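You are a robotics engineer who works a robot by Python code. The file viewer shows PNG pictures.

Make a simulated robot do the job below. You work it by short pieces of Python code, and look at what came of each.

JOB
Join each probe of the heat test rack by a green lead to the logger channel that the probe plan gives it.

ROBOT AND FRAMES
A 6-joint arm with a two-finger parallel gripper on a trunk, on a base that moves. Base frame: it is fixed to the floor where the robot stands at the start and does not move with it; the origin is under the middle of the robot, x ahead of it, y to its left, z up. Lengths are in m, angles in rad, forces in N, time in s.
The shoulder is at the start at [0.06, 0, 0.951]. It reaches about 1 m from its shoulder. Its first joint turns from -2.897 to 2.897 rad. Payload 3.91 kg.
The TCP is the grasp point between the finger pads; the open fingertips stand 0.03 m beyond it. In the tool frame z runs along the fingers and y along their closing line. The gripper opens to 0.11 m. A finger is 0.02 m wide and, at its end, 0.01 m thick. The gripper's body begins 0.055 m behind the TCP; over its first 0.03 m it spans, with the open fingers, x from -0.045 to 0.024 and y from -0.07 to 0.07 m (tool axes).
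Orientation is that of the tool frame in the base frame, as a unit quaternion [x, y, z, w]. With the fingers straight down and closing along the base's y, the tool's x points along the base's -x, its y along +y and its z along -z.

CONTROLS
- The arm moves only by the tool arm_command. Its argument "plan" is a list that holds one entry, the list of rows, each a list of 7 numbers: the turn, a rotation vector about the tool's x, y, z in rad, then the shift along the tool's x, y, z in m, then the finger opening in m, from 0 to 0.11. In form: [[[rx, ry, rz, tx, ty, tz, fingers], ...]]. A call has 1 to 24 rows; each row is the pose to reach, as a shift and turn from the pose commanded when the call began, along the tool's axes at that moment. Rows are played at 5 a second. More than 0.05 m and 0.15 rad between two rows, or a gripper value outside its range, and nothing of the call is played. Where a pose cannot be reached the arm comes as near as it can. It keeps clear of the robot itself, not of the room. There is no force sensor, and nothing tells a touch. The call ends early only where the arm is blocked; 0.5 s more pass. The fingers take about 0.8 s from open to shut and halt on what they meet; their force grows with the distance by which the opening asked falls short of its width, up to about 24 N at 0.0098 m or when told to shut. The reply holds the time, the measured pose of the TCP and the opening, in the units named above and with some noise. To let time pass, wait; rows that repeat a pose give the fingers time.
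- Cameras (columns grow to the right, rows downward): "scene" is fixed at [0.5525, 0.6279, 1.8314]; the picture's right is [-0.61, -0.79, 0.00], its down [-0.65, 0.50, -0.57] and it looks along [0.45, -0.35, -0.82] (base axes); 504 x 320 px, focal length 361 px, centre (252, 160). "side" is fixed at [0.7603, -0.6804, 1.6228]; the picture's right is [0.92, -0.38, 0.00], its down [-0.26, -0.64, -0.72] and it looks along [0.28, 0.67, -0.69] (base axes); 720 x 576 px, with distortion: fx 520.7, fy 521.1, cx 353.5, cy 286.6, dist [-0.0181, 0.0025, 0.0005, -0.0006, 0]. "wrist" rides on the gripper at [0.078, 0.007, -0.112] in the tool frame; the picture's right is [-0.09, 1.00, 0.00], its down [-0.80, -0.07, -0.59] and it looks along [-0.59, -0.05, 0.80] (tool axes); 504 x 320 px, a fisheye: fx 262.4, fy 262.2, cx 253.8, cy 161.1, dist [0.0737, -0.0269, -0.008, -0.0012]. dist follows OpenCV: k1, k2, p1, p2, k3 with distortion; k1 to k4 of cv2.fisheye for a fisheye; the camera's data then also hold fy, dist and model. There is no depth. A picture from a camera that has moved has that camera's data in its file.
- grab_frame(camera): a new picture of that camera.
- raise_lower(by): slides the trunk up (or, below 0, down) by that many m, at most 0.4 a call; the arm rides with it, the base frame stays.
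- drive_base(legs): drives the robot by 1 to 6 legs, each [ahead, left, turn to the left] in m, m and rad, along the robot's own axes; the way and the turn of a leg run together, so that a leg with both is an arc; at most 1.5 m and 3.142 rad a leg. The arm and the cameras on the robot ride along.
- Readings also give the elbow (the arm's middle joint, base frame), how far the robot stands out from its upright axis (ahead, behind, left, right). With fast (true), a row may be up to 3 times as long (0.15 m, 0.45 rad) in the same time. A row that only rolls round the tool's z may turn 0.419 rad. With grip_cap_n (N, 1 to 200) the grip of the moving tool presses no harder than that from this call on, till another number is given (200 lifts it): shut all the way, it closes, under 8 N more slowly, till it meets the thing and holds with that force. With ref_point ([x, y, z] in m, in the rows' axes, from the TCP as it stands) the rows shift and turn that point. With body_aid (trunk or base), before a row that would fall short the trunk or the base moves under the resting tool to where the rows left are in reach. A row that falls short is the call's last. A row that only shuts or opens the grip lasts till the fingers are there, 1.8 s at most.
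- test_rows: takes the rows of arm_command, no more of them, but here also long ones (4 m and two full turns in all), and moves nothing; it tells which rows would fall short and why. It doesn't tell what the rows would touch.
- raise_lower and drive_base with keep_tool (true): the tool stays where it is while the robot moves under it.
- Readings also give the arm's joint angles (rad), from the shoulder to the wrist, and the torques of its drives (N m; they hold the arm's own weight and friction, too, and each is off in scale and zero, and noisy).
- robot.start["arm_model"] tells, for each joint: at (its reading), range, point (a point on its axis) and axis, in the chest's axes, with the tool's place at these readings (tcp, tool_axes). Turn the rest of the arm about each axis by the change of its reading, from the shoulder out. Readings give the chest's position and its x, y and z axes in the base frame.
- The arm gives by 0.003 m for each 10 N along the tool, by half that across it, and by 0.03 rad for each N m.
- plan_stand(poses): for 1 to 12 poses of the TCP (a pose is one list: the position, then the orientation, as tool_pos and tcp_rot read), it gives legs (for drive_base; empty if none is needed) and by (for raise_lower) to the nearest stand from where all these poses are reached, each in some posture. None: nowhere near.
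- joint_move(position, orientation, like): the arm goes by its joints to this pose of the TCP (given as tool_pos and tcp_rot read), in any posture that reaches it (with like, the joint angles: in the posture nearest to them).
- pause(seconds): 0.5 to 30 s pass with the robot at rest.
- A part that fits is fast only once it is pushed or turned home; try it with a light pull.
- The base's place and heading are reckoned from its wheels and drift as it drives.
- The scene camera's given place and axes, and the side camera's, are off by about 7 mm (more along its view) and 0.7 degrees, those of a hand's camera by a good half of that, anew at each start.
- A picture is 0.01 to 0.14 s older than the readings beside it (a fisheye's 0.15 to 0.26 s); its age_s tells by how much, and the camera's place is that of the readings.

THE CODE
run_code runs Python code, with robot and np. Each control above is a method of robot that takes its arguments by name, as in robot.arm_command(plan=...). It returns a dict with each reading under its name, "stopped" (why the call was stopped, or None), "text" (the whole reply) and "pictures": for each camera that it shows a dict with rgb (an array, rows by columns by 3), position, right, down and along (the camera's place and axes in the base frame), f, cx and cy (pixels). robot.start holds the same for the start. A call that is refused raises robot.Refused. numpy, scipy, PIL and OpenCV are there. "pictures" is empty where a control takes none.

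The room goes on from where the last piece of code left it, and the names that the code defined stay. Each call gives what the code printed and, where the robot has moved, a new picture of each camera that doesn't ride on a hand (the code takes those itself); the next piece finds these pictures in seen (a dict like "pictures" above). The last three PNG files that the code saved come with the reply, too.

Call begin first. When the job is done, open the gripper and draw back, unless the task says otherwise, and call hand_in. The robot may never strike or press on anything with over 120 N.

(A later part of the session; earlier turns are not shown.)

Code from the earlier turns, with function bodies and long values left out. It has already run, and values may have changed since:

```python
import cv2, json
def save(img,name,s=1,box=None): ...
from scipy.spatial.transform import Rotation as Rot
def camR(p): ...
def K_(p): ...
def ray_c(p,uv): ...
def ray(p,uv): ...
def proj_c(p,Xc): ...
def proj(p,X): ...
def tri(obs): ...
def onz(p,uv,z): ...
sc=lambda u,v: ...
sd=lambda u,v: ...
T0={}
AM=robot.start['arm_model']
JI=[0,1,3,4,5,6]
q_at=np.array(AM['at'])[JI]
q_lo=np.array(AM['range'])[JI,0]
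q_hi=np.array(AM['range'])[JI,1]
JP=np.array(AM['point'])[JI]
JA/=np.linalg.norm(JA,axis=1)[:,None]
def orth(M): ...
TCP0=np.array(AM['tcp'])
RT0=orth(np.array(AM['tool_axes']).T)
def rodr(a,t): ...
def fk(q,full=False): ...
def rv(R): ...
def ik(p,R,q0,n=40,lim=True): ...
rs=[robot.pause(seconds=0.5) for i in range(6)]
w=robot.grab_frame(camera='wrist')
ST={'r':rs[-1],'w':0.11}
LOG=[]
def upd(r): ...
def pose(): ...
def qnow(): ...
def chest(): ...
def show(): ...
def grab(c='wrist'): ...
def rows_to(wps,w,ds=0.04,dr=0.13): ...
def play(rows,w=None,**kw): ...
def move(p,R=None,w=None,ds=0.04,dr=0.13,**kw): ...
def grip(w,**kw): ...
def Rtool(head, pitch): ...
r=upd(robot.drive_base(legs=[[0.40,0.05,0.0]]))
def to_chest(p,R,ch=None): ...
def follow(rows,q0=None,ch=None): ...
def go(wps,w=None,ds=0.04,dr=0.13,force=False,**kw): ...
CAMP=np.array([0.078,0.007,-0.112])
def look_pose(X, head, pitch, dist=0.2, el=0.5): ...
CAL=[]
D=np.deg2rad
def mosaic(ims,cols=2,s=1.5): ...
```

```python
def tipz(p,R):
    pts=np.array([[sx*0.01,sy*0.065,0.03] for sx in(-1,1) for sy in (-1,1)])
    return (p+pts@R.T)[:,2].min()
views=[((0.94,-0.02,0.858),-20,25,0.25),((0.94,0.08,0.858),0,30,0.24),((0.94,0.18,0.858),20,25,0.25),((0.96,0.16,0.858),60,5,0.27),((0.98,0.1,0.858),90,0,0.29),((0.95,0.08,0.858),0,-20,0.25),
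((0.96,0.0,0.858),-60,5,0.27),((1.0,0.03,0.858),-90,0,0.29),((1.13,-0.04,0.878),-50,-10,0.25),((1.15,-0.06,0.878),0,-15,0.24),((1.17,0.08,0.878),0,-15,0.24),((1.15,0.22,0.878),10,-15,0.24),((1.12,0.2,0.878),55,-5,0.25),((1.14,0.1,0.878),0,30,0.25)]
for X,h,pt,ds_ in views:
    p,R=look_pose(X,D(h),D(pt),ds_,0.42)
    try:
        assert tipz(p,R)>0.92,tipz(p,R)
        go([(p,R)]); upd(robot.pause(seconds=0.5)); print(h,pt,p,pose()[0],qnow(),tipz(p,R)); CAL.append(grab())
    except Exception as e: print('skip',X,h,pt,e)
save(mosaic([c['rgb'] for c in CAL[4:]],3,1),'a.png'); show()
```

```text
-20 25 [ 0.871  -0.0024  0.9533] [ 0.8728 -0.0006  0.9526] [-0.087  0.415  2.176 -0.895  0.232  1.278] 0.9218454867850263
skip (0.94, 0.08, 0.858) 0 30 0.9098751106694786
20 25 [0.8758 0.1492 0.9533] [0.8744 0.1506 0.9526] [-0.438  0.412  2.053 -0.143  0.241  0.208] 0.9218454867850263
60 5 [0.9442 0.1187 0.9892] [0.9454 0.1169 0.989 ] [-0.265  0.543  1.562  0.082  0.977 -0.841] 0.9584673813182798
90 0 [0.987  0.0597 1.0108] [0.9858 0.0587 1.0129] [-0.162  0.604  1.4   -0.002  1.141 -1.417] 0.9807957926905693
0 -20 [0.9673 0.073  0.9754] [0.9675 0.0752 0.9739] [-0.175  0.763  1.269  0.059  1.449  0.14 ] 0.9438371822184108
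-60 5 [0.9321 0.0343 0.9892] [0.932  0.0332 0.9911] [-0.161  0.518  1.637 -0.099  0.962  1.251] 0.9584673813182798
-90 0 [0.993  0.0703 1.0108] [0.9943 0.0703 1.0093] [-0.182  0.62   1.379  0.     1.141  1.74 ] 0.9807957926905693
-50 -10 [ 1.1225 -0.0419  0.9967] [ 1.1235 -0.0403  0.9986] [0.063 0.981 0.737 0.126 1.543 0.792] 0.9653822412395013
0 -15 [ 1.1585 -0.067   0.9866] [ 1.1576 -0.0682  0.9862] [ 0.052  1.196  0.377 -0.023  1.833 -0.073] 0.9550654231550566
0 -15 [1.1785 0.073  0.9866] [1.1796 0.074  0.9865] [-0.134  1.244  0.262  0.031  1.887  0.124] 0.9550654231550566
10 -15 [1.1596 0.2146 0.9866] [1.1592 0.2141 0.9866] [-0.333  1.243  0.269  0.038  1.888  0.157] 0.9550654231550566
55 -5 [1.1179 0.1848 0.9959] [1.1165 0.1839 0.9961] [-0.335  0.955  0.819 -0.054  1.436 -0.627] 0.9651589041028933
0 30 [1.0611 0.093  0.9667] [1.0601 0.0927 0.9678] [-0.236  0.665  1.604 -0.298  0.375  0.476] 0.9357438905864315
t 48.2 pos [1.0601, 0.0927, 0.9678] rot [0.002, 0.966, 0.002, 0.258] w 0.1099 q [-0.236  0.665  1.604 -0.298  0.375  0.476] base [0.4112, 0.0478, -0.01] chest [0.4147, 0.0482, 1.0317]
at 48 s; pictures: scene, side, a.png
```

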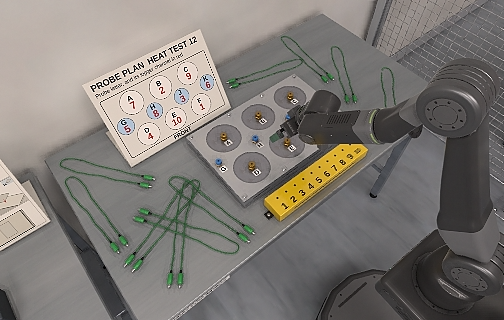

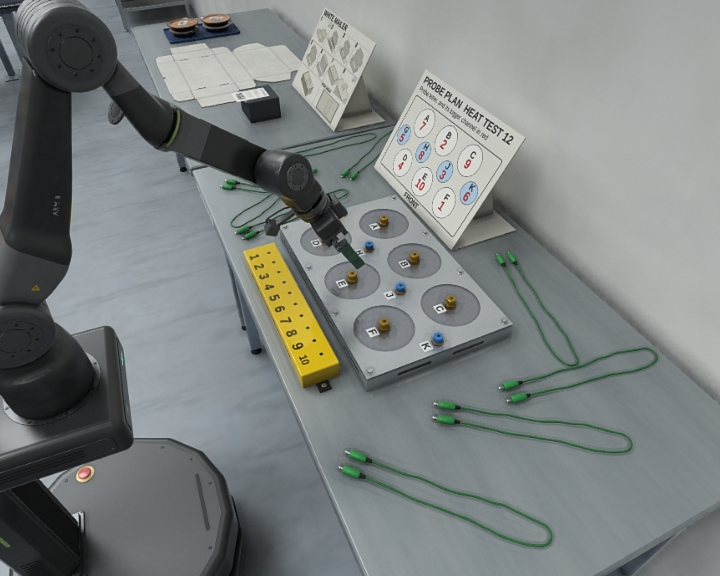

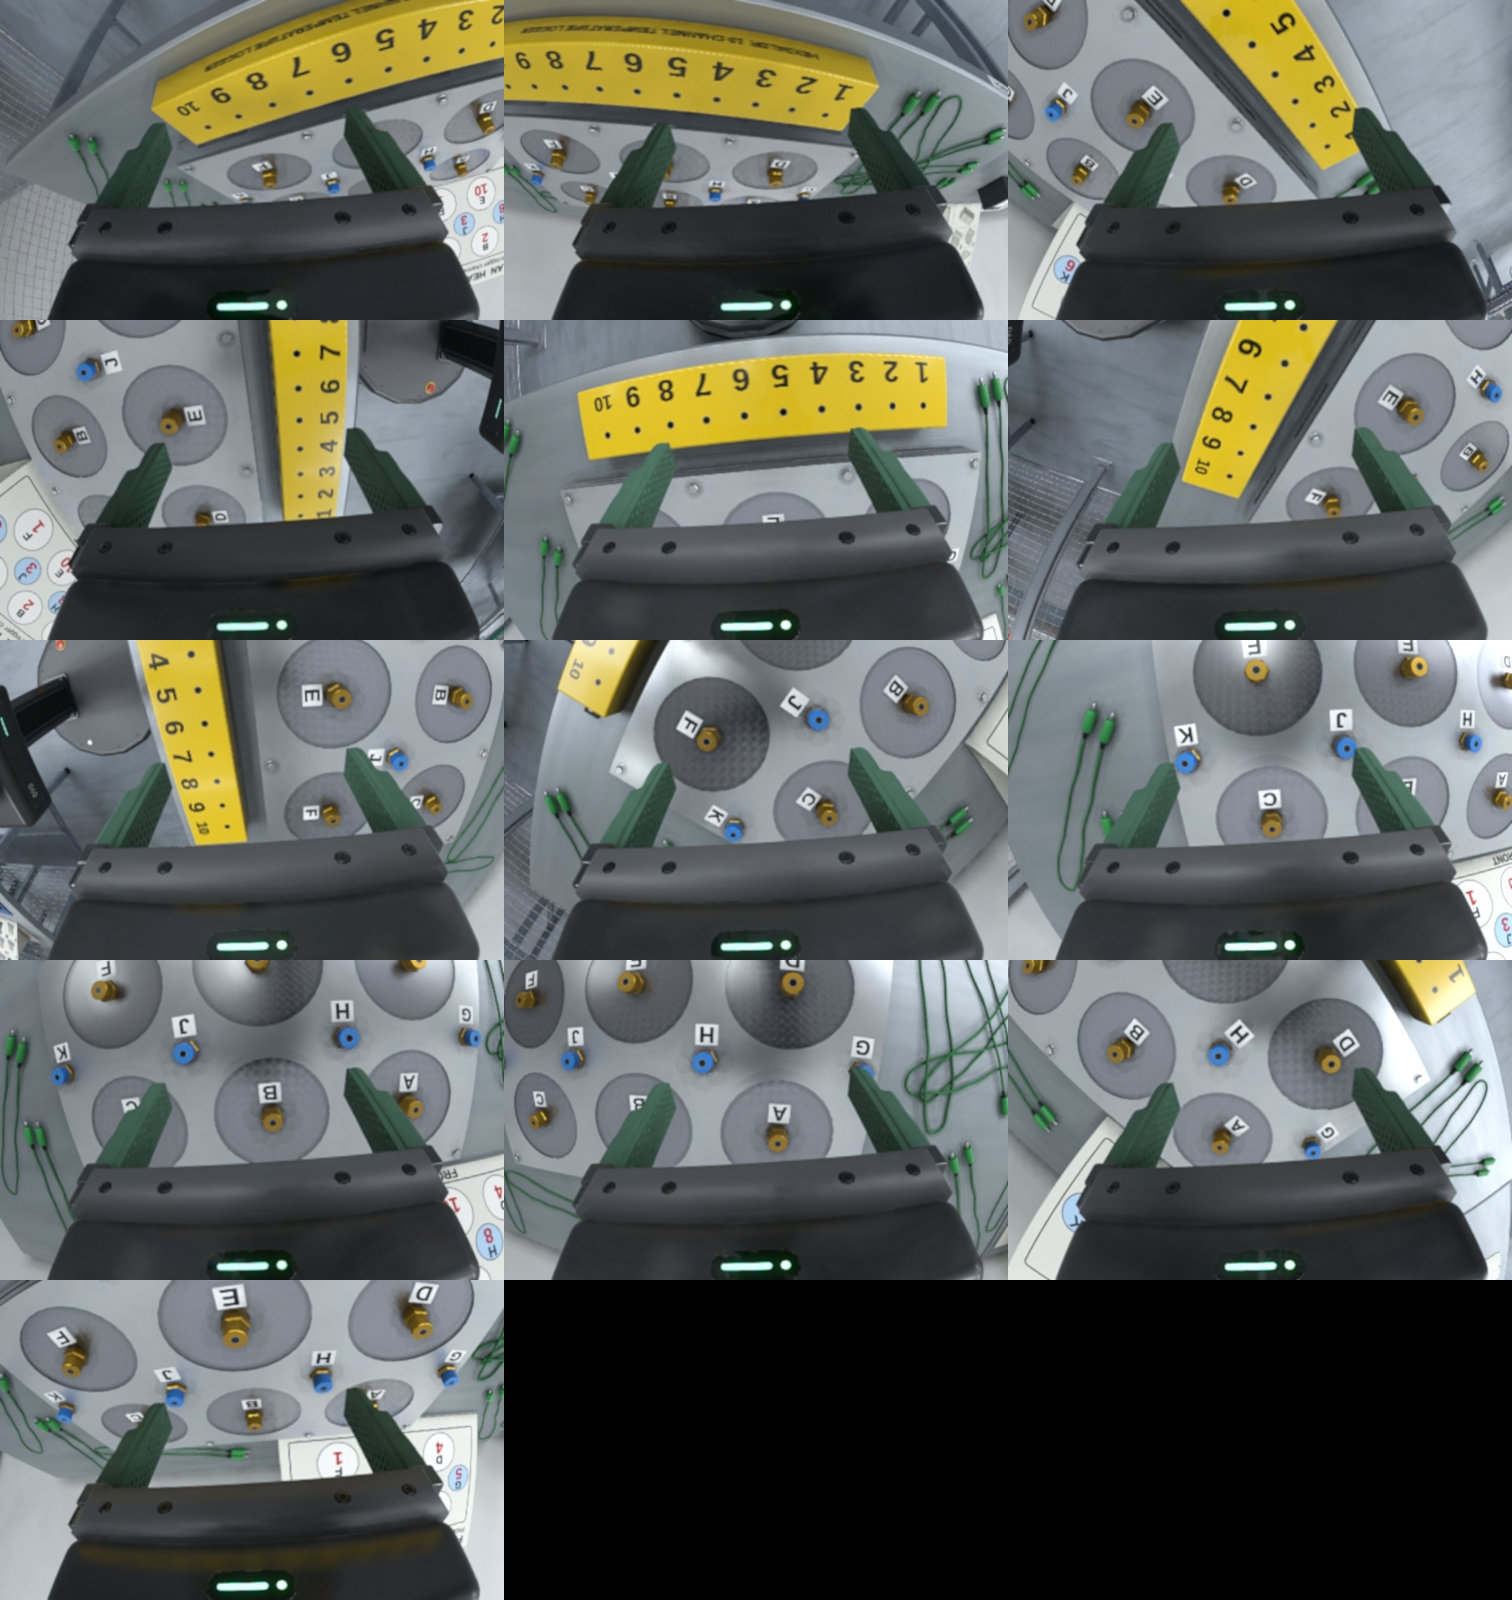

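```python
from scipy import ndimage as ndi
from scipy.optimize import least_squares
SOCK={k:T0[k].copy() for k in 'ABCDEFGHJK'}
for i in range(1,11): SOCK[str(i)]=T0['1']+(T0['10']-T0['1'])*(i-1)/9
def colmask(img,kind):
    f=img.astype(float); r,g,b=f[...,0],f[...,1],f[...,2]
    if kind=='blue': return (b-r)
    return ((r+g)/2-b)
def find_hole(p,uv,kind,rad_px,search):
    img=p['rgb']; H,W=img.shape[:2]; u,v=uv; m=int(search+4*rad_px+4)
    if not(3<u<W-3 and 3<v<H-3): return None
    x0,y0=max(0,int(u)-m),max(0,int(v)-m); sub=img[y0:int(v)+m+1,x0:int(u)+m+1]
    f=sub.astype(np.float32); lum=f[...,2]*0.6+f[...,1]*0.4 if kind=='blue' else (f[...,0]*0.6+f[...,1]*0.4)
    col=colmask(sub,kind).astype(np.float32)
    s=4; L=cv2.resize(lum,None,fx=s,fy=s,interpolation=cv2.INTER_CUBIC); C=cv2.resize(col,None,fx=s,fy=s,interpolation=cv2.INTER_CUBIC)
    k=int(rad_px*s*1.7)*2+1
    ker=cv2.getStructuringElement(cv2.MORPH_ELLIPSE,(k,k))
    cl=cv2.morphologyEx(L,cv2.MORPH_CLOSE,ker); bh=(cl-L)/np.maximum(cl,30)
    Cc=cv2.morphologyEx(C,cv2.MORPH_CLOSE,ker); bc=(Cc-C)
    score=ndi.gaussian_filter(bh,rad_px*s*0.3)*np.clip(ndi.gaussian_filter(bc,rad_px*s*0.3),0,80)*(Cc>45)
    yy,xx=np.mgrid[:L.shape[0],:L.shape[1]]; U=(xx+.5)/s-.5+x0; V=(yy+.5)/s-.5+y0
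    score=score*(np.hypot(U-u,V-v)<search)
    i=np.unravel_index(score.argmax(),score.shape)
    if score[i]<5: return None
    cu,cv=U[i],V[i]
    for it in range(3):
        d=np.hypot(U-cu,V-cv); win=d<rad_px*1.5
        wt=np.clip(bh-0.4*bh[win].max(),0,None)*win
        cu,cv=(wt*U).sum()/wt.sum(),(wt*V).sum()/wt.sum()
    return np.array([cu,cv]),float(score[i])
def kind_of(k): return 'blue' if k in 'GHJK' else 'yel'
def detect(p,socks,search=12,maxd=0.36):
    out={}
    for k,X in socks.items():
        d=X-p['position']; dist=np.linalg.norm(d)
        if dist>maxd or -d[2]/dist<0.45: continue
        uv=proj(p,X)[0]
        if uv[1]>205: continue
        h=find_hole(p,uv,kind_of(k),0.0027/dist*p['f'],search)
        if h: out[k]=(h[0],h[1],uv)
    return out
DET=[detect(c,SOCK,14) for c in CAL]
def draw(p,det,s=1.5):
    im=cv2.resize(p['rgb'][:230],None,fx=s,fy=s,interpolation=cv2.INTER_CUBIC).copy()
    for k,(uv,sc_,pr) in det.items():
        cv2.circle(im,tuple(np.round((uv+.5)*s-.5).astype(int)),7,(255,0,0),1); cv2.drawMarker(im,tuple(np.round((pr+.5)*s-.5).astype(int)),(0,255,255),cv2.MARKER_CROSS,5)
    return im
save(mosaic([draw(c,d) for c,d in list(zip(CAL,DET))[:8]],2,1),'a.png')
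save(mosaic([draw(c,d) for c,d in list(zip(CAL,DET))[8:]],2,1),'b.png')
```

```text
at 48 s; pictures: a.png, b.png
```

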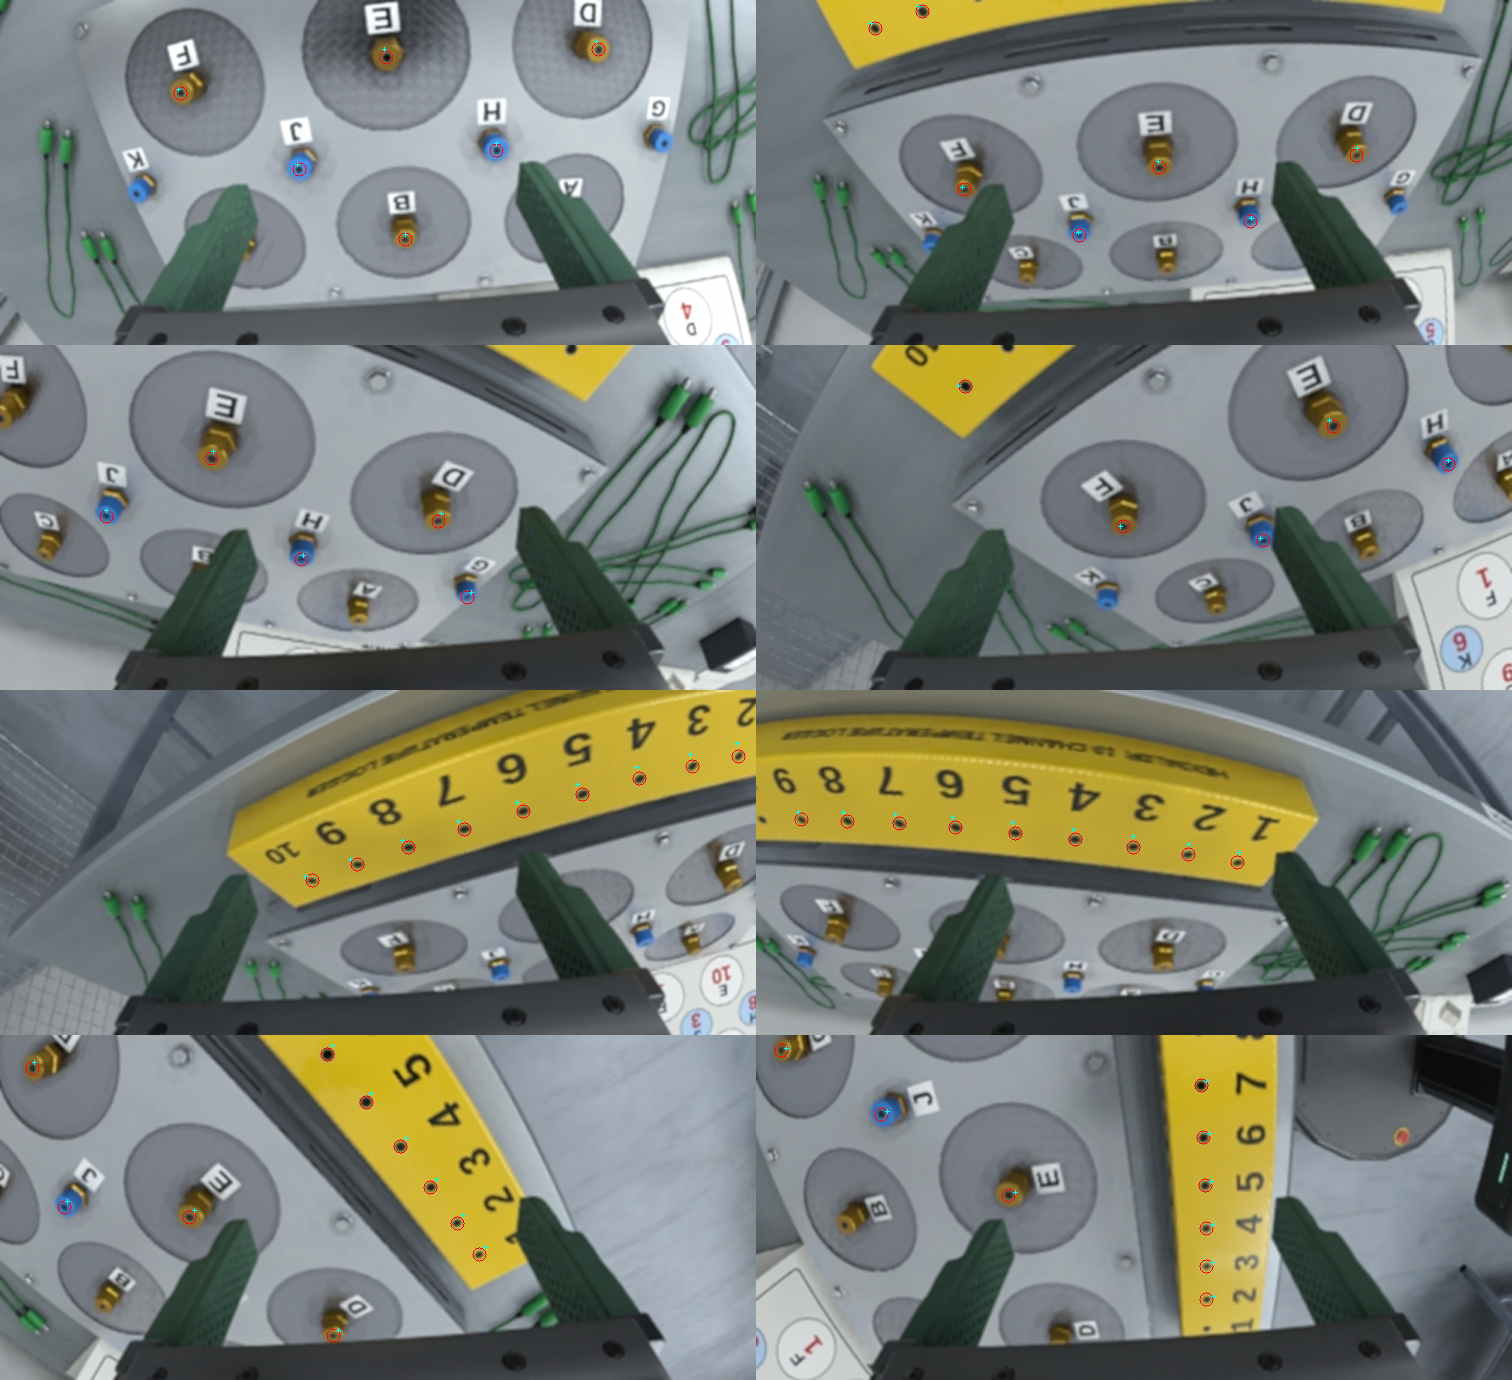

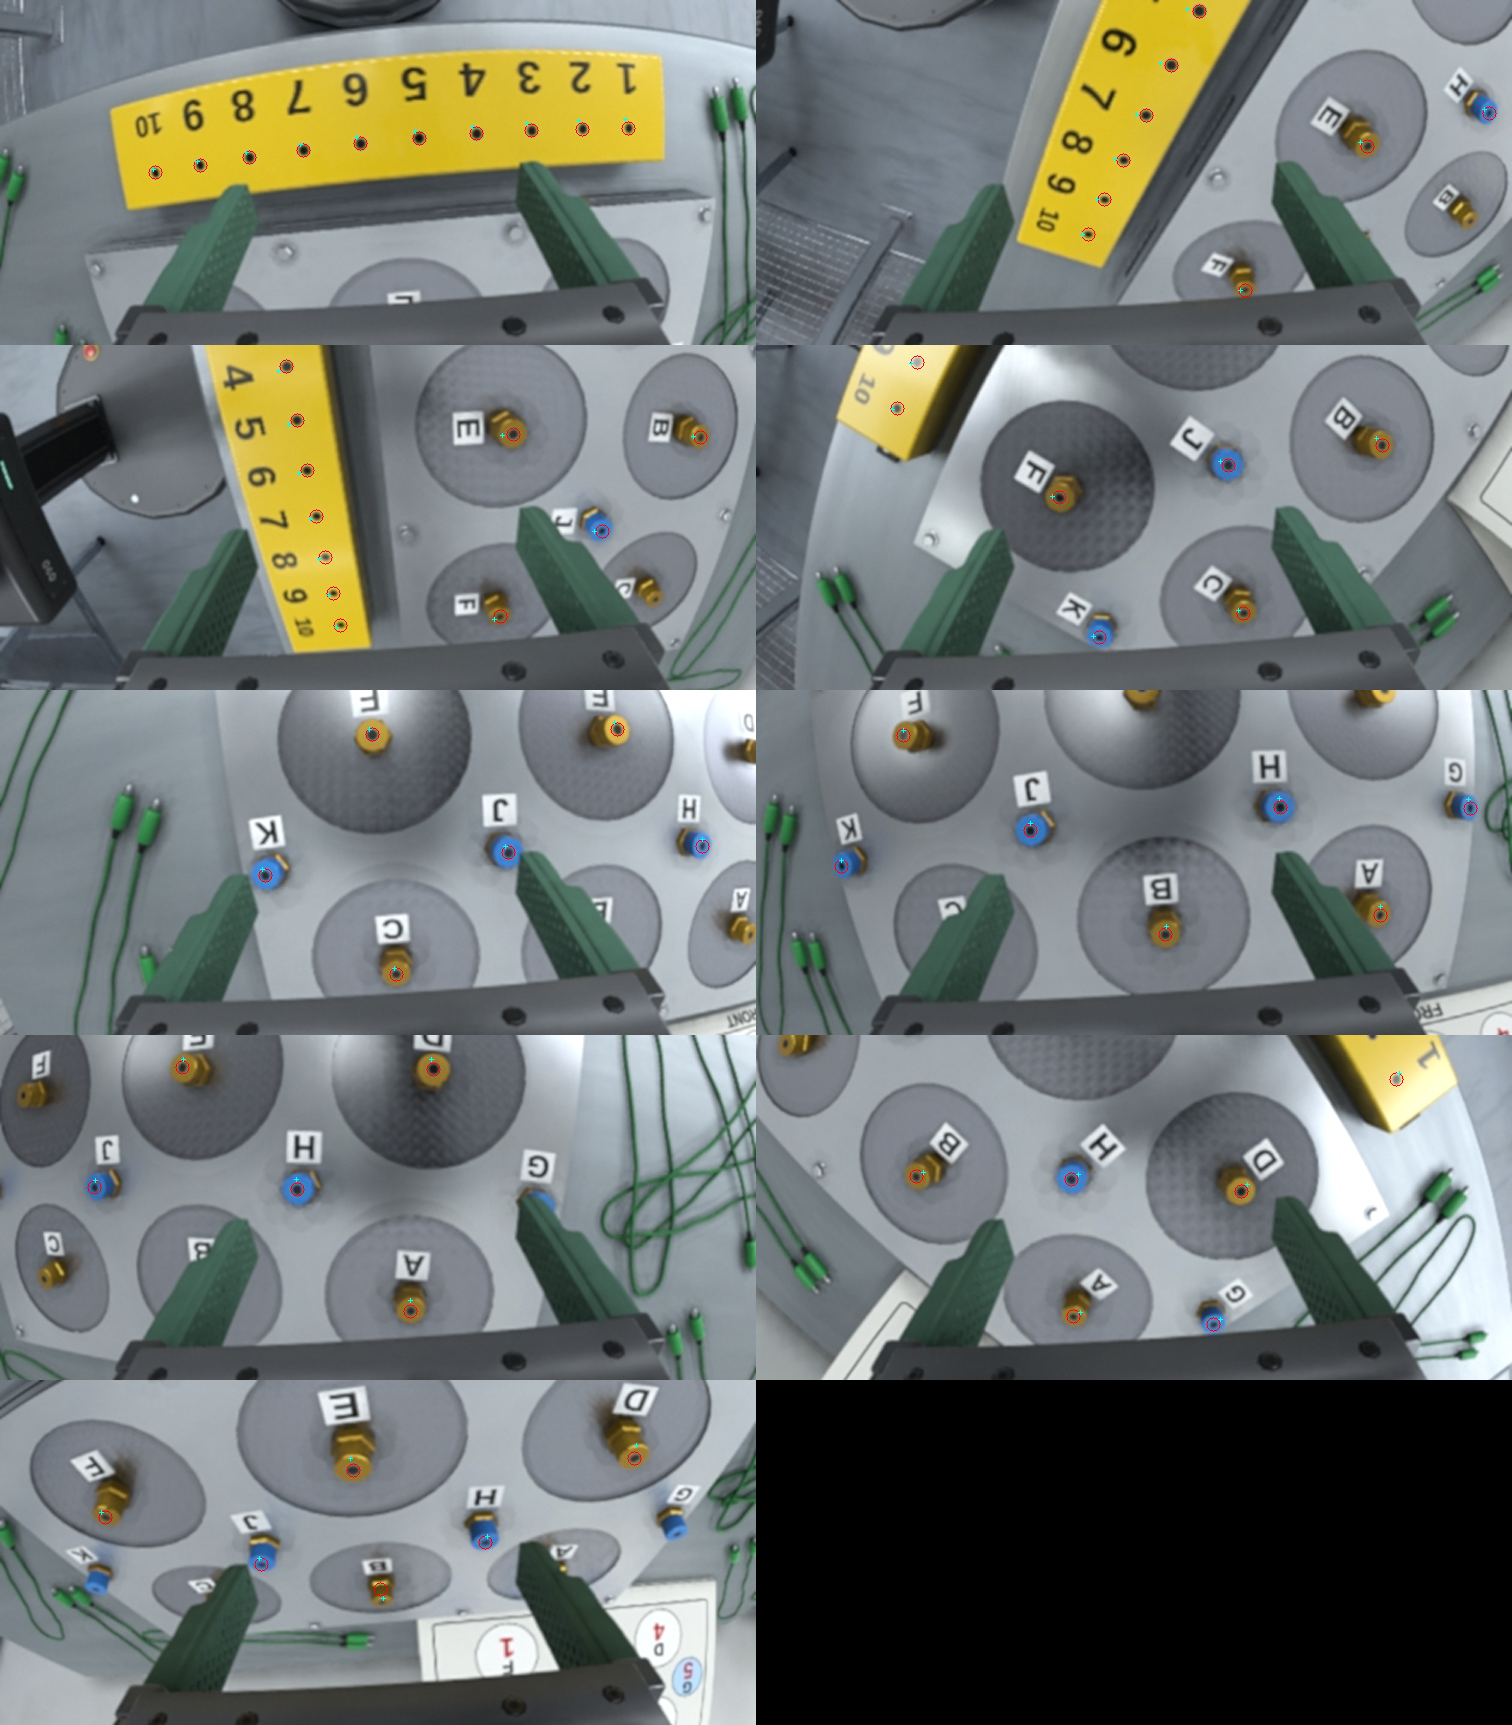

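```python
cp=[];cr=[]
for c in CAL:
    p,R=c['tool']; cp.append(R.T@(c['position']-p)); cr.append(R.T@camR(c))
cp=np.array(cp); CP_N=cp.mean(0); CR_N=orth(np.mean(cr,0)); print(CP_N,cp.std(0)); print(CR_N, np.std([rv(CR_N.T@r) for r in cr],0))
keys=list(SOCK)
obs=[(i,k,d[k][0]) for i,d in enumerate(DET) for k in d if not(i==16 and k=='B')]
def ba(sp,sr,intr=False):
    n=len(CAL)
    def res(x):
        dR=Rot.from_rotvec(x[:3]).as_matrix(); dt=x[3:6]; X=x[6:66].reshape(-1,3); pv=x[66:66+6*n].reshape(-1,6); out=[]
        for i,c in enumerate(CAL):
            o=[(keys.index(k),uv) for j,k,uv in obs if j==i]
            Rc=camR(c); Rw=Rot.from_rotvec(pv[i,:3]).as_matrix()@Rc@dR; pw=c['position']+Rc@dt+pv[i,3:]
            cc=dict(c)
            if intr: cc['f']=c['f']*(1+x[-3]); cc['fy']=c['fy']*(1+x[-3]); cc['cx']=c['cx']+x[-2]; cc['cy']=c['cy']+x[-1]
            out.append((proj_c(cc,(X[[a for a,b in o]]-pw)@Rw)-np.array([b for a,b in o])).ravel()/0.25)
        out.append((pv[:,:3]/sr).ravel()); out.append((pv[:,3:]/sp).ravel()); out.append(x[-3:]/np.array([0.02,3,3]))
        return np.concatenate(out)
    x0=np.r_[np.zeros(6),np.array([SOCK[k] for k in keys]).ravel(),np.zeros(6*n),0,0,0]
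    s=least_squares(res,x0,loss='soft_l1',f_scale=1.5,x_scale='jac',max_nfev=25)
    r=res(s.x)[:2*len(obs)]*0.25
    cov=np.linalg.pinv(s.jac.T@s.jac)
    print('rms',np.sqrt((r**2).mean()),'med',np.median(np.abs(r)),'max',np.abs(r).max(),'cam',s.x[:6],'sd',np.sqrt(np.diag(cov))[:6],'intr',s.x[-3:])
    return s.x,r
xa,r=ba(1e-5,1e-5)
xb,r=ba(5e-4,1e-3)
print(xb[66:-3].reshape(-1,6)*1000)
for k,X,Y in zip(keys,xb[6:66].reshape(-1,3),xa[6:66].reshape(-1,3)): print(k,X,Y)
```

```text
[ 0.0783  0.0074 -0.112 ] [0.0009 0.0006 0.0009]
[[-0.0881 -0.801  -0.5921]
 [ 0.9961 -0.0708 -0.0525]
 [ 0.0001 -0.5944  0.8041]] [0.0016 0.0016 0.001 ]
rms 0.40506997610130296 med 0.22056426045595856 max 1.5886687411954057 cam [-0.0052  0.0012  0.0013 -0.0008  0.0002 -0.0013] sd [0.0009 0.0007 0.0005 0.0002 0.0003 0.0002] intr [0. 0. 0.]
rms 0.059202855866827685 med 0.03593163741122929 max 0.23807356472701713 cam [-0.0053  0.0022  0.0018 -0.0011 -0.0002 -0.0008] sd [0.001  0.0011 0.0012 0.0003 0.0006 0.0006] intr [0. 0. 0.]
[[-0.2326  0.067   0.3145 -0.1473 -0.0784  0.2878]
 [-0.052  -0.1779  0.7128  0.3557  0.2189  0.202 ]
 [ 0.3372 -0.4247  0.3352  0.4381  0.3971  0.2263]
 [-0.2942 -0.9432 -0.1938  0.7177 -0.1728  0.6677]
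 [ 0.1741  0.3163  0.3301 -0.3749  0.51   -0.1417]
 [ 0.2563  0.0801 -0.2163  0.0272  0.1191 -0.1325]
 [-0.2084  0.1792 -0.094  -0.2866 -0.5461  0.2006]
 [-0.4619 -0.4556  0.2472  0.3989 -0.4646 -0.1235]
 [ 0.2901 -0.3861  0.3568  0.4483  0.1062  0.0139]
 [ 0.077   0.2207  0.1934 -0.0158 -0.0581 -0.3735]
 [ 0.1457  0.2782 -0.5203 -0.4043 -0.1176 -0.0187]
 [-0.2301  0.5625  0.1163 -0.2561  0.0314  0.9471]
 [-0.2937  0.0191 -0.9024  0.0516 -0.4743 -0.043 ]
 [ 0.528  -0.2028 -0.8944  0.1508  0.4146 -0.5532]
 [-0.1115  0.4918 -0.3551 -0.4408 -0.4231 -0.5438]
 [-0.0047 -0.2135  0.5875 -0.0101  0.0878 -0.3001]
 [ 0.2113  0.1289  0.1308 -0.5247  0.3804 -0.0233]]
A [1.227  0.2372 0.8808] [1.228  0.2378 0.8803]
B [1.2302 0.0853 0.8803] [1.2306 0.0851 0.8806]
C [ 1.233  -0.0666  0.8807] [ 1.2328 -0.0662  0.8814]
D [1.0751 0.2344 0.8806] [1.0755 0.2347 0.8803]
E [1.0781 0.0823 0.8806] [1.0781 0.0823 0.8811]
F [ 1.0811 -0.0697  0.8805] [ 1.0813 -0.0697  0.8811]
G [1.1494 0.3115 0.8812] [1.1494 0.3116 0.8812]
H [1.1525 0.1598 0.8807] [1.1527 0.1597 0.8809]
J [1.1555 0.0078 0.8807] [1.1556 0.0077 0.8812]
K [ 1.1585 -0.1441  0.8809] [ 1.1582 -0.1425  0.8842]
1 [0.9379 0.2415 0.8619] [0.9379 0.2416 0.8625]
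2 [0.9387 0.2055 0.8619] [0.9385 0.2052 0.8629]
3 [0.9394 0.1695 0.862 ] [0.9392 0.1692 0.8631]
4 [0.9401 0.1334 0.862 ] [0.9401 0.1334 0.8628]
5 [0.9408 0.0975 0.8621] [0.9408 0.0975 0.863 ]
6 [0.9415 0.0616 0.862 ] [0.9414 0.0616 0.863 ]
7 [0.9422 0.0256 0.8621] [0.942  0.0256 0.8631]
8 [ 0.9429 -0.0103  0.8622] [ 0.943  -0.0107  0.8627]
9 [ 0.9437 -0.0463  0.8621] [ 0.9437 -0.0467  0.8626]
10 [ 0.9444 -0.0823  0.8621] [ 0.9442 -0.0827  0.8624]
at 48 s; pictures: none, as the robot has not moved
```

```python
pv=xb[66:-3].reshape(-1,6); dRc=Rot.from_rotvec(xb[:3]).as_matrix(); dtc=xb[3:6]
for i,c in enumerate(CAL):
    Rc=camR(c); Rw=Rot.from_rotvec(pv[i,:3]).as_matrix()@Rc@dRc; pw=c['position']+Rc@dtc+pv[i,3:]
    # tool pose implied
    Rt=Rw@dRc.T@CR_N.T; pt=pw-Rw@dRc.T@dtc-Rt@CP_N
    Rt2=Rc@CR_N.T; pt2=c['position']-Rt2@CP_N
    p,R=c['tool']; st=c['st']
    ch=np.array(st['chest position']),orth(np.array(st['chest axes']).T)
    pf,Rf=fk(np.array(st['joint angles'])[JI]); pf=ch[0]+ch[1]@pf; Rf=ch[1]@Rf
    print(i,'cam',np.round((pt2-pt)*1e3,1),np.round(rv(Rt2@Rt.T)*1e3,1),'tool',np.round((p-pt)*1e3,1),np.round(rv(R@Rt.T)*1e3,1),'fk',np.round((pf-pt)*1e3,1),np.round(rv(Rf@Rt.T)*1e3,1))
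for i in range(4):
    w=robot.grab_frame(camera='wrist')['pictures']['wrist']; r=robot.pause(seconds=0.5); print(w['position'],w['along'],r['tool_pos'],r['tcp_rot'])
for i in range(3):
    r=robot.arm_command(plan=[[[0,0,0,0,0,0,0.11]]]); w=robot.grab_frame(camera='wrist')['pictures']['wrist'];  print(w['position'],w['along'],r['tool_pos'],r['tcp_rot'],list(r['pictures']))
upd(r)
```

```text
0 cam [ 0.2  0.1 -0.3] [ 0.2 -0.1 -0.3] tool [ 0.5 -0.3  0.3] [-0.6 -0.9  0.7] fk [-2.   0.6  0.8] [-1.1 -0.8  1.4]
1 cam [-0.4 -0.3 -0.2] [ 0.1  0.2 -0.7] tool [-0.5 -0.3  0. ] [1.8 0.3 2.3] fk [-2.5 -0.8  1.4] [-0.3 -1.4 -1.5]
2 cam [-0.5 -0.5 -0.3] [-0.3  0.4 -0.3] tool [-0.6  0.4 -0.9] [-0.4  1.3 -0.7] fk [-2.6 -0.9  0.4] [-0.5 -0.2  0.2]
3 cam [-0.8  0.2 -0.8] [0.3 0.9 0.2] tool [-0.4 -0.7  0.1] [-0.7  0.5 -1.9] fk [-2.2  0.1  1. ] [-0.4 -1.2 -0.4]
4 cam [ 0.4 -0.6  0.2] [-0.2 -0.3 -0.3] tool [-1.3 -0.2  0.4] [-0.8  0.4  0.7] fk [-1.6  0.5  1.4] [ 1.  -3.2 -1.2]
5 cam [-0.  -0.1  0.1] [-0.3 -0.1  0.2] tool [-0.5 -0.3 -0.8] [ 1.1 -0.1 -1.9] fk [-2.8  0.2  0.8] [ 0.7 -0.8 -1. ]
6 cam [ 0.3  0.6 -0.2] [ 0.2 -0.2  0.1] tool [-0.3 -0.7 -0.7] [-0.9 -0.3 -0.4] fk [-2.  -0.6  0.9] [ 0.4 -1.6 -1.5]
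7 cam [-0.4  0.5  0.2] [ 0.5  0.5 -0.2] tool [-1.  -0.7  0.8] [-1.6  2.2  1.5] fk [-1.9 -1.6 -0.5] [0.2 0.3 1. ]
8 cam [-0.5 -0.2 -0. ] [-0.3  0.4 -0.4] tool [-0.2  0.3 -0.4] [ 1.1 -3.5  0.7] fk [-1.4 -0.7  0.1] [-0.3 -1.7  0.3]
9 cam [0.  0.  0.4] [-0.1 -0.2 -0.2] tool [ 0.1 -0.8  1.1] [ 2.8  1.1 -0.2] fk [-1.1 -0.8 -0.1] [ 1.4 -0.7 -0.3]
10 cam [0.5 0.1 0. ] [-0.1 -0.3  0.5] tool [ 0.6 -0.6 -0. ] [ 1.6  1.2 -0.8] fk [-1.2 -0.8  0.4] [ 1.8 -1.1 -0.3]
11 cam [ 0.3 -0.  -0.9] [ 0.2 -0.6 -0.1] tool [0.9 0.  0.2] [-2.3 -0.8 -0.2] fk [-0.6 -1.3  0.4] [-0.5 -1.8  0.1]
12 cam [-0.   0.6  0. ] [ 0.3 -0.   0.9] tool [ 1.1 -0.5 -0.5] [-0.4 -0.1 -1.4] fk [-0.1  0.1  0.1] [-0.5 -1.3  0.3]
13 cam [-0.2 -0.4  0.5] [-0.5  0.2  0.9] tool [-0.1  0.3 -1.2] [ 1.3 -1.4  1.2] fk [-0.7 -0.4  0.6] [ 0.5 -2.4  0.9]
14 cam [0.5 0.5 0.6] [ 0.1 -0.5  0.4] tool [ 1.  -0.3 -0.1] [0.7 1.1 0.8] fk [-1.  -1.2  0.4] [-0.6 -1.4  0.2]
15 cam [ 0.  -0.1  0.3] [ 0.   0.2 -0.6] tool [-0.4  0.7 -1.2] [-0.9 -2.1  0.2] fk [-1.5 -1.   1.3] [ 0.2 -1.8 -0.7]
16 cam [ 0.5 -0.4  0. ] [-0.2 -0.1 -0.1] tool [-1.2 -0.9  0.4] [ 0.3 -0.4 -0.5] fk [-2.3  0.6  1.3] [-0.3 -2.   1.3]
[0.9382 0.1007 1.0255] [ 0.914  -0.053  -0.4023] [1.0601, 0.0927, 0.9678] [0.001, 0.966, 0.002, 0.258]
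[0.9382 0.1007 1.0256] [ 0.9139 -0.0528 -0.4025] [1.0601, 0.0927, 0.9678] [0.001, 0.966, 0.002, 0.258]
[0.9382 0.1007 1.0256] [ 0.9139 -0.0528 -0.4025] [1.0601, 0.0927, 0.9678] [0.001, 0.966, 0.002, 0.258]
[0.9382 0.1007 1.0256] [ 0.9139 -0.0528 -0.4025] [1.0601, 0.0927, 0.9678] [0.001, 0.966, 0.002, 0.258]
[0.9382 0.1007 1.0256] [ 0.9139 -0.0528 -0.4025] [1.0601, 0.0927, 0.9678] [0.001, 0.966, 0.002, 0.258] []
[0.9382 0.1007 1.0256] [ 0.9139 -0.0528 -0.4025] [1.0601, 0.0927, 0.9678] [0.001, 0.966, 0.002, 0.258] []
[0.9382 0.1007 1.0256] [ 0.9139 -0.0528 -0.4025] [1.0601, 0.0927, 0.9678] [0.001, 0.966, 0.002, 0.258] []
at 51 s; pictures: scene, side
```

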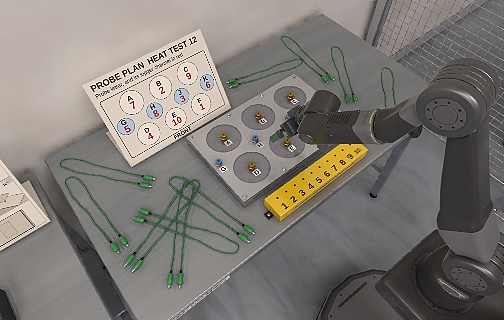

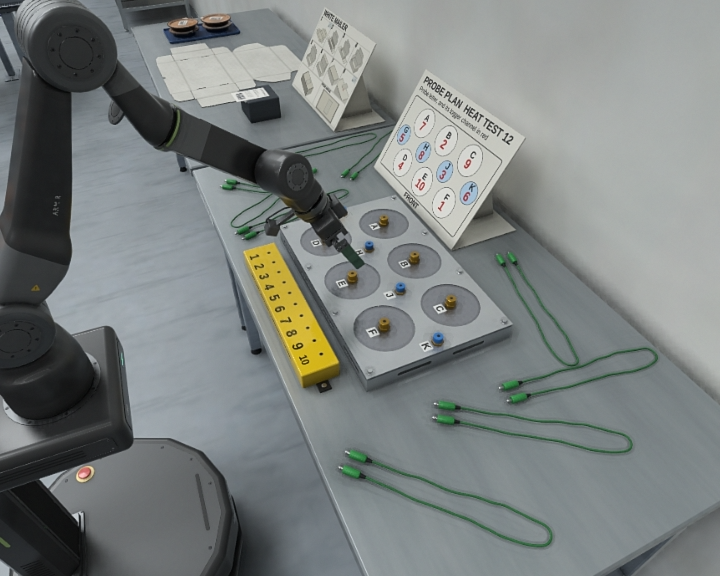

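```python
CR=CR_N@dRc; CP=CP_N+CR_N@dtc
MAP={k:X.copy() for k,X in zip(keys,xb[6:66].reshape(-1,3))}
for k in 'ABCDEFGHJK': MAP[k][2]=0.8807
for i in range(1,11): MAP[str(i)][2]=0.8620
OFF={'t':np.zeros(3),'yaw':0.0}   # map -> odometry frame
def Rz(a): return rodr(np.array([0,0,1.]),a)
def m2o(X): return np.array(X)@Rz(OFF['yaw']).T+OFF['t']
def o2m(X): return (np.array(X)-OFF['t'])@Rz(OFF['yaw'])
def setcam(c,pt,Rt):
    c['position']=pt+Rt@CP; Rw=Rt@CR; c['right'],c['down'],c['along']=Rw.T; c['tool']=(pt,Rt); return c
def wgrab(wait=0.5):
    if wait: upd(robot.pause(seconds=wait))
    c=grab(); Rt=camR(c)@CR_N.T; pt=c['position']-Rt@CP_N
    pr,Rr=c['tool']; pt=0.7*pt+0.3*pr
    ST['fine']=(ST['r'],pt,Rt)
    return setcam(c,pt,Rt)
_pose_raw=pose
def pose():
    f=ST.get('fine')
    if f is not None and f[0] is ST['r']: return f[1].copy(),f[2].copy()
    r=ST['r']; return np.array(r['tool_pos']),Rot.from_quat(r['tcp_rot']).as_matrix()
X=np.array([0.925,-0.297,0.83]); PL=[]
p,R=pose(); go([(p+[0,0,0.05],R)])
for h,pt,d_ in [(-45,-10,0.25),(-45,-45,0.2),(-80,-20,0.21),(-10,-20,0.21),(-45,10,0.22)]:
    p,R=look_pose(X,D(h),D(pt),d_,0.45); print(tipz(p,R))
    go([(p,R)]); PL.append(wgrab()); show()
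save(mosaic([c['rgb'][:230] for c in PL],2,1.5),'a.png')
```

```text
0.9154508244177345
t 55.9 pos [0.9139, -0.2941, 0.9451] rot [0.379, 0.921, 0.035, -0.083] w 0.1099 q [0.543 0.845 1.182 0.044 1.29  0.209] base [0.4112, 0.0478, -0.01] chest [0.4136, 0.0472, 1.0309]
0.8562213065122609
Traceback (most recent call last):
  File "code10", line 27, in <module>
    go([(p,R)]); PL.append(wgrab()); show()
    ~~^^^^^^^^^
  File "code5", line 14, in go
    raise RuntimeError(f'path not ok err {err:.4f} jump {jump:.2f} marg {marg:.2f} q {Q[-1]}')
RuntimeError: path not ok err 0.0456 jump 0.20 marg 0.00 q [0.5939 1.3736 0.4072 0.1483 2.0071 0.2078]
at 56 s; pictures: scene, side
```

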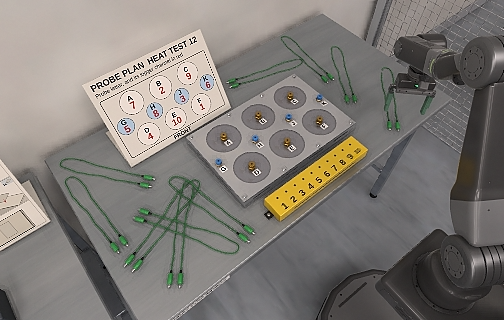

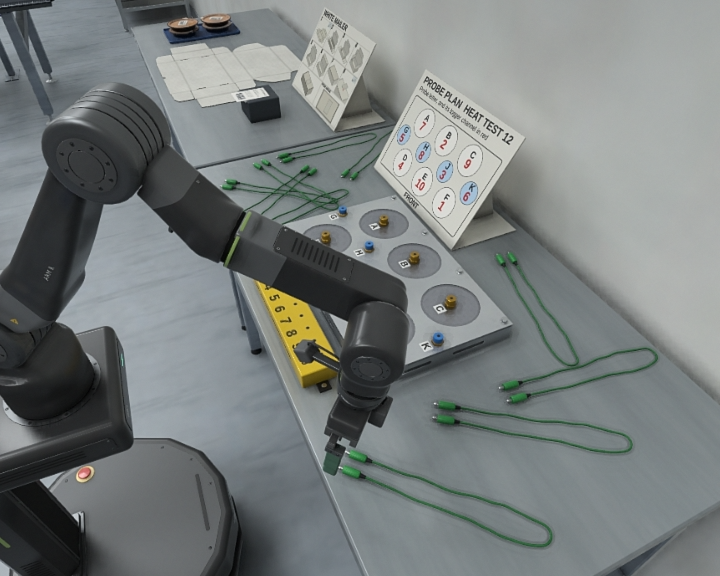

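```python
for h,pt,d_ in [(-45,-25,0.2),(-90,-20,0.21),(0,-20,0.21),(-45,15,0.22)]:
    p,R=look_pose(X,D(h),D(pt),d_,0.45); print(tipz(p,R))
    try:
        go([(p,R)]); PL.append(wgrab()); show()
    except RuntimeError as e: print(e)
save(mosaic([c['rgb'][:230] for c in PL],2,1.5),'a.png')
def crop(c,X,r=45,s=8):
    u,v=proj(c,X)[0]; x0=int(np.clip(u-r,0,c['rgb'].shape[1]-2*r)); y0=int(np.clip(v-r,0,c['rgb'].shape[0]-2*r))
    return cv2.resize(c['rgb'][y0:y0+2*r,x0:x0+2*r],None,fx=s,fy=s,interpolation=cv2.INTER_CUBIC),(x0,y0)
save(mosaic([crop(c,X,45,6)[0] for c in PL],3,1),'b.png')
```

```text
0.8640952069316183
t 57.7 pos [0.9352, -0.3155, 0.894] rot [0.376, 0.902, 0.081, -0.198] w 0.1099 q [0.572 1.091 0.883 0.084 1.59  0.188] base [0.4112, 0.0478, -0.01] chest [0.4139, 0.047, 1.0309]
0.8753970743152778
t 60.6 pos [0.9183, -0.3124, 0.9081] rot [0.696, 0.696, 0.124, -0.124] w 0.1099 q [0.653 0.953 1.073 0.281 1.346 0.812] base [0.4112, 0.0478, -0.01] chest [0.4136, 0.047, 1.0309]
0.8753970743152778
t 64.1 pos [0.9383, -0.3048, 0.9075] rot [-0.002, 0.985, 0.0, -0.174] w 0.1099 q [ 0.466  1.004  1.052 -0.162  1.398 -0.429] base [0.4112, 0.0478, -0.01] chest [0.4139, 0.0472, 1.0309]
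0.8770195321131783
t 66.8 pos [0.8923, -0.2729, 0.9077] rot [0.382, 0.915, -0.05, 0.119] w 0.1099 q [ 0.489  0.712  1.642 -0.143  0.541  0.403] base [0.4112, 0.0478, -0.01] chest [0.4134, 0.0475, 1.0309]
at 67 s; pictures: scene, side, a.png, b.png
```

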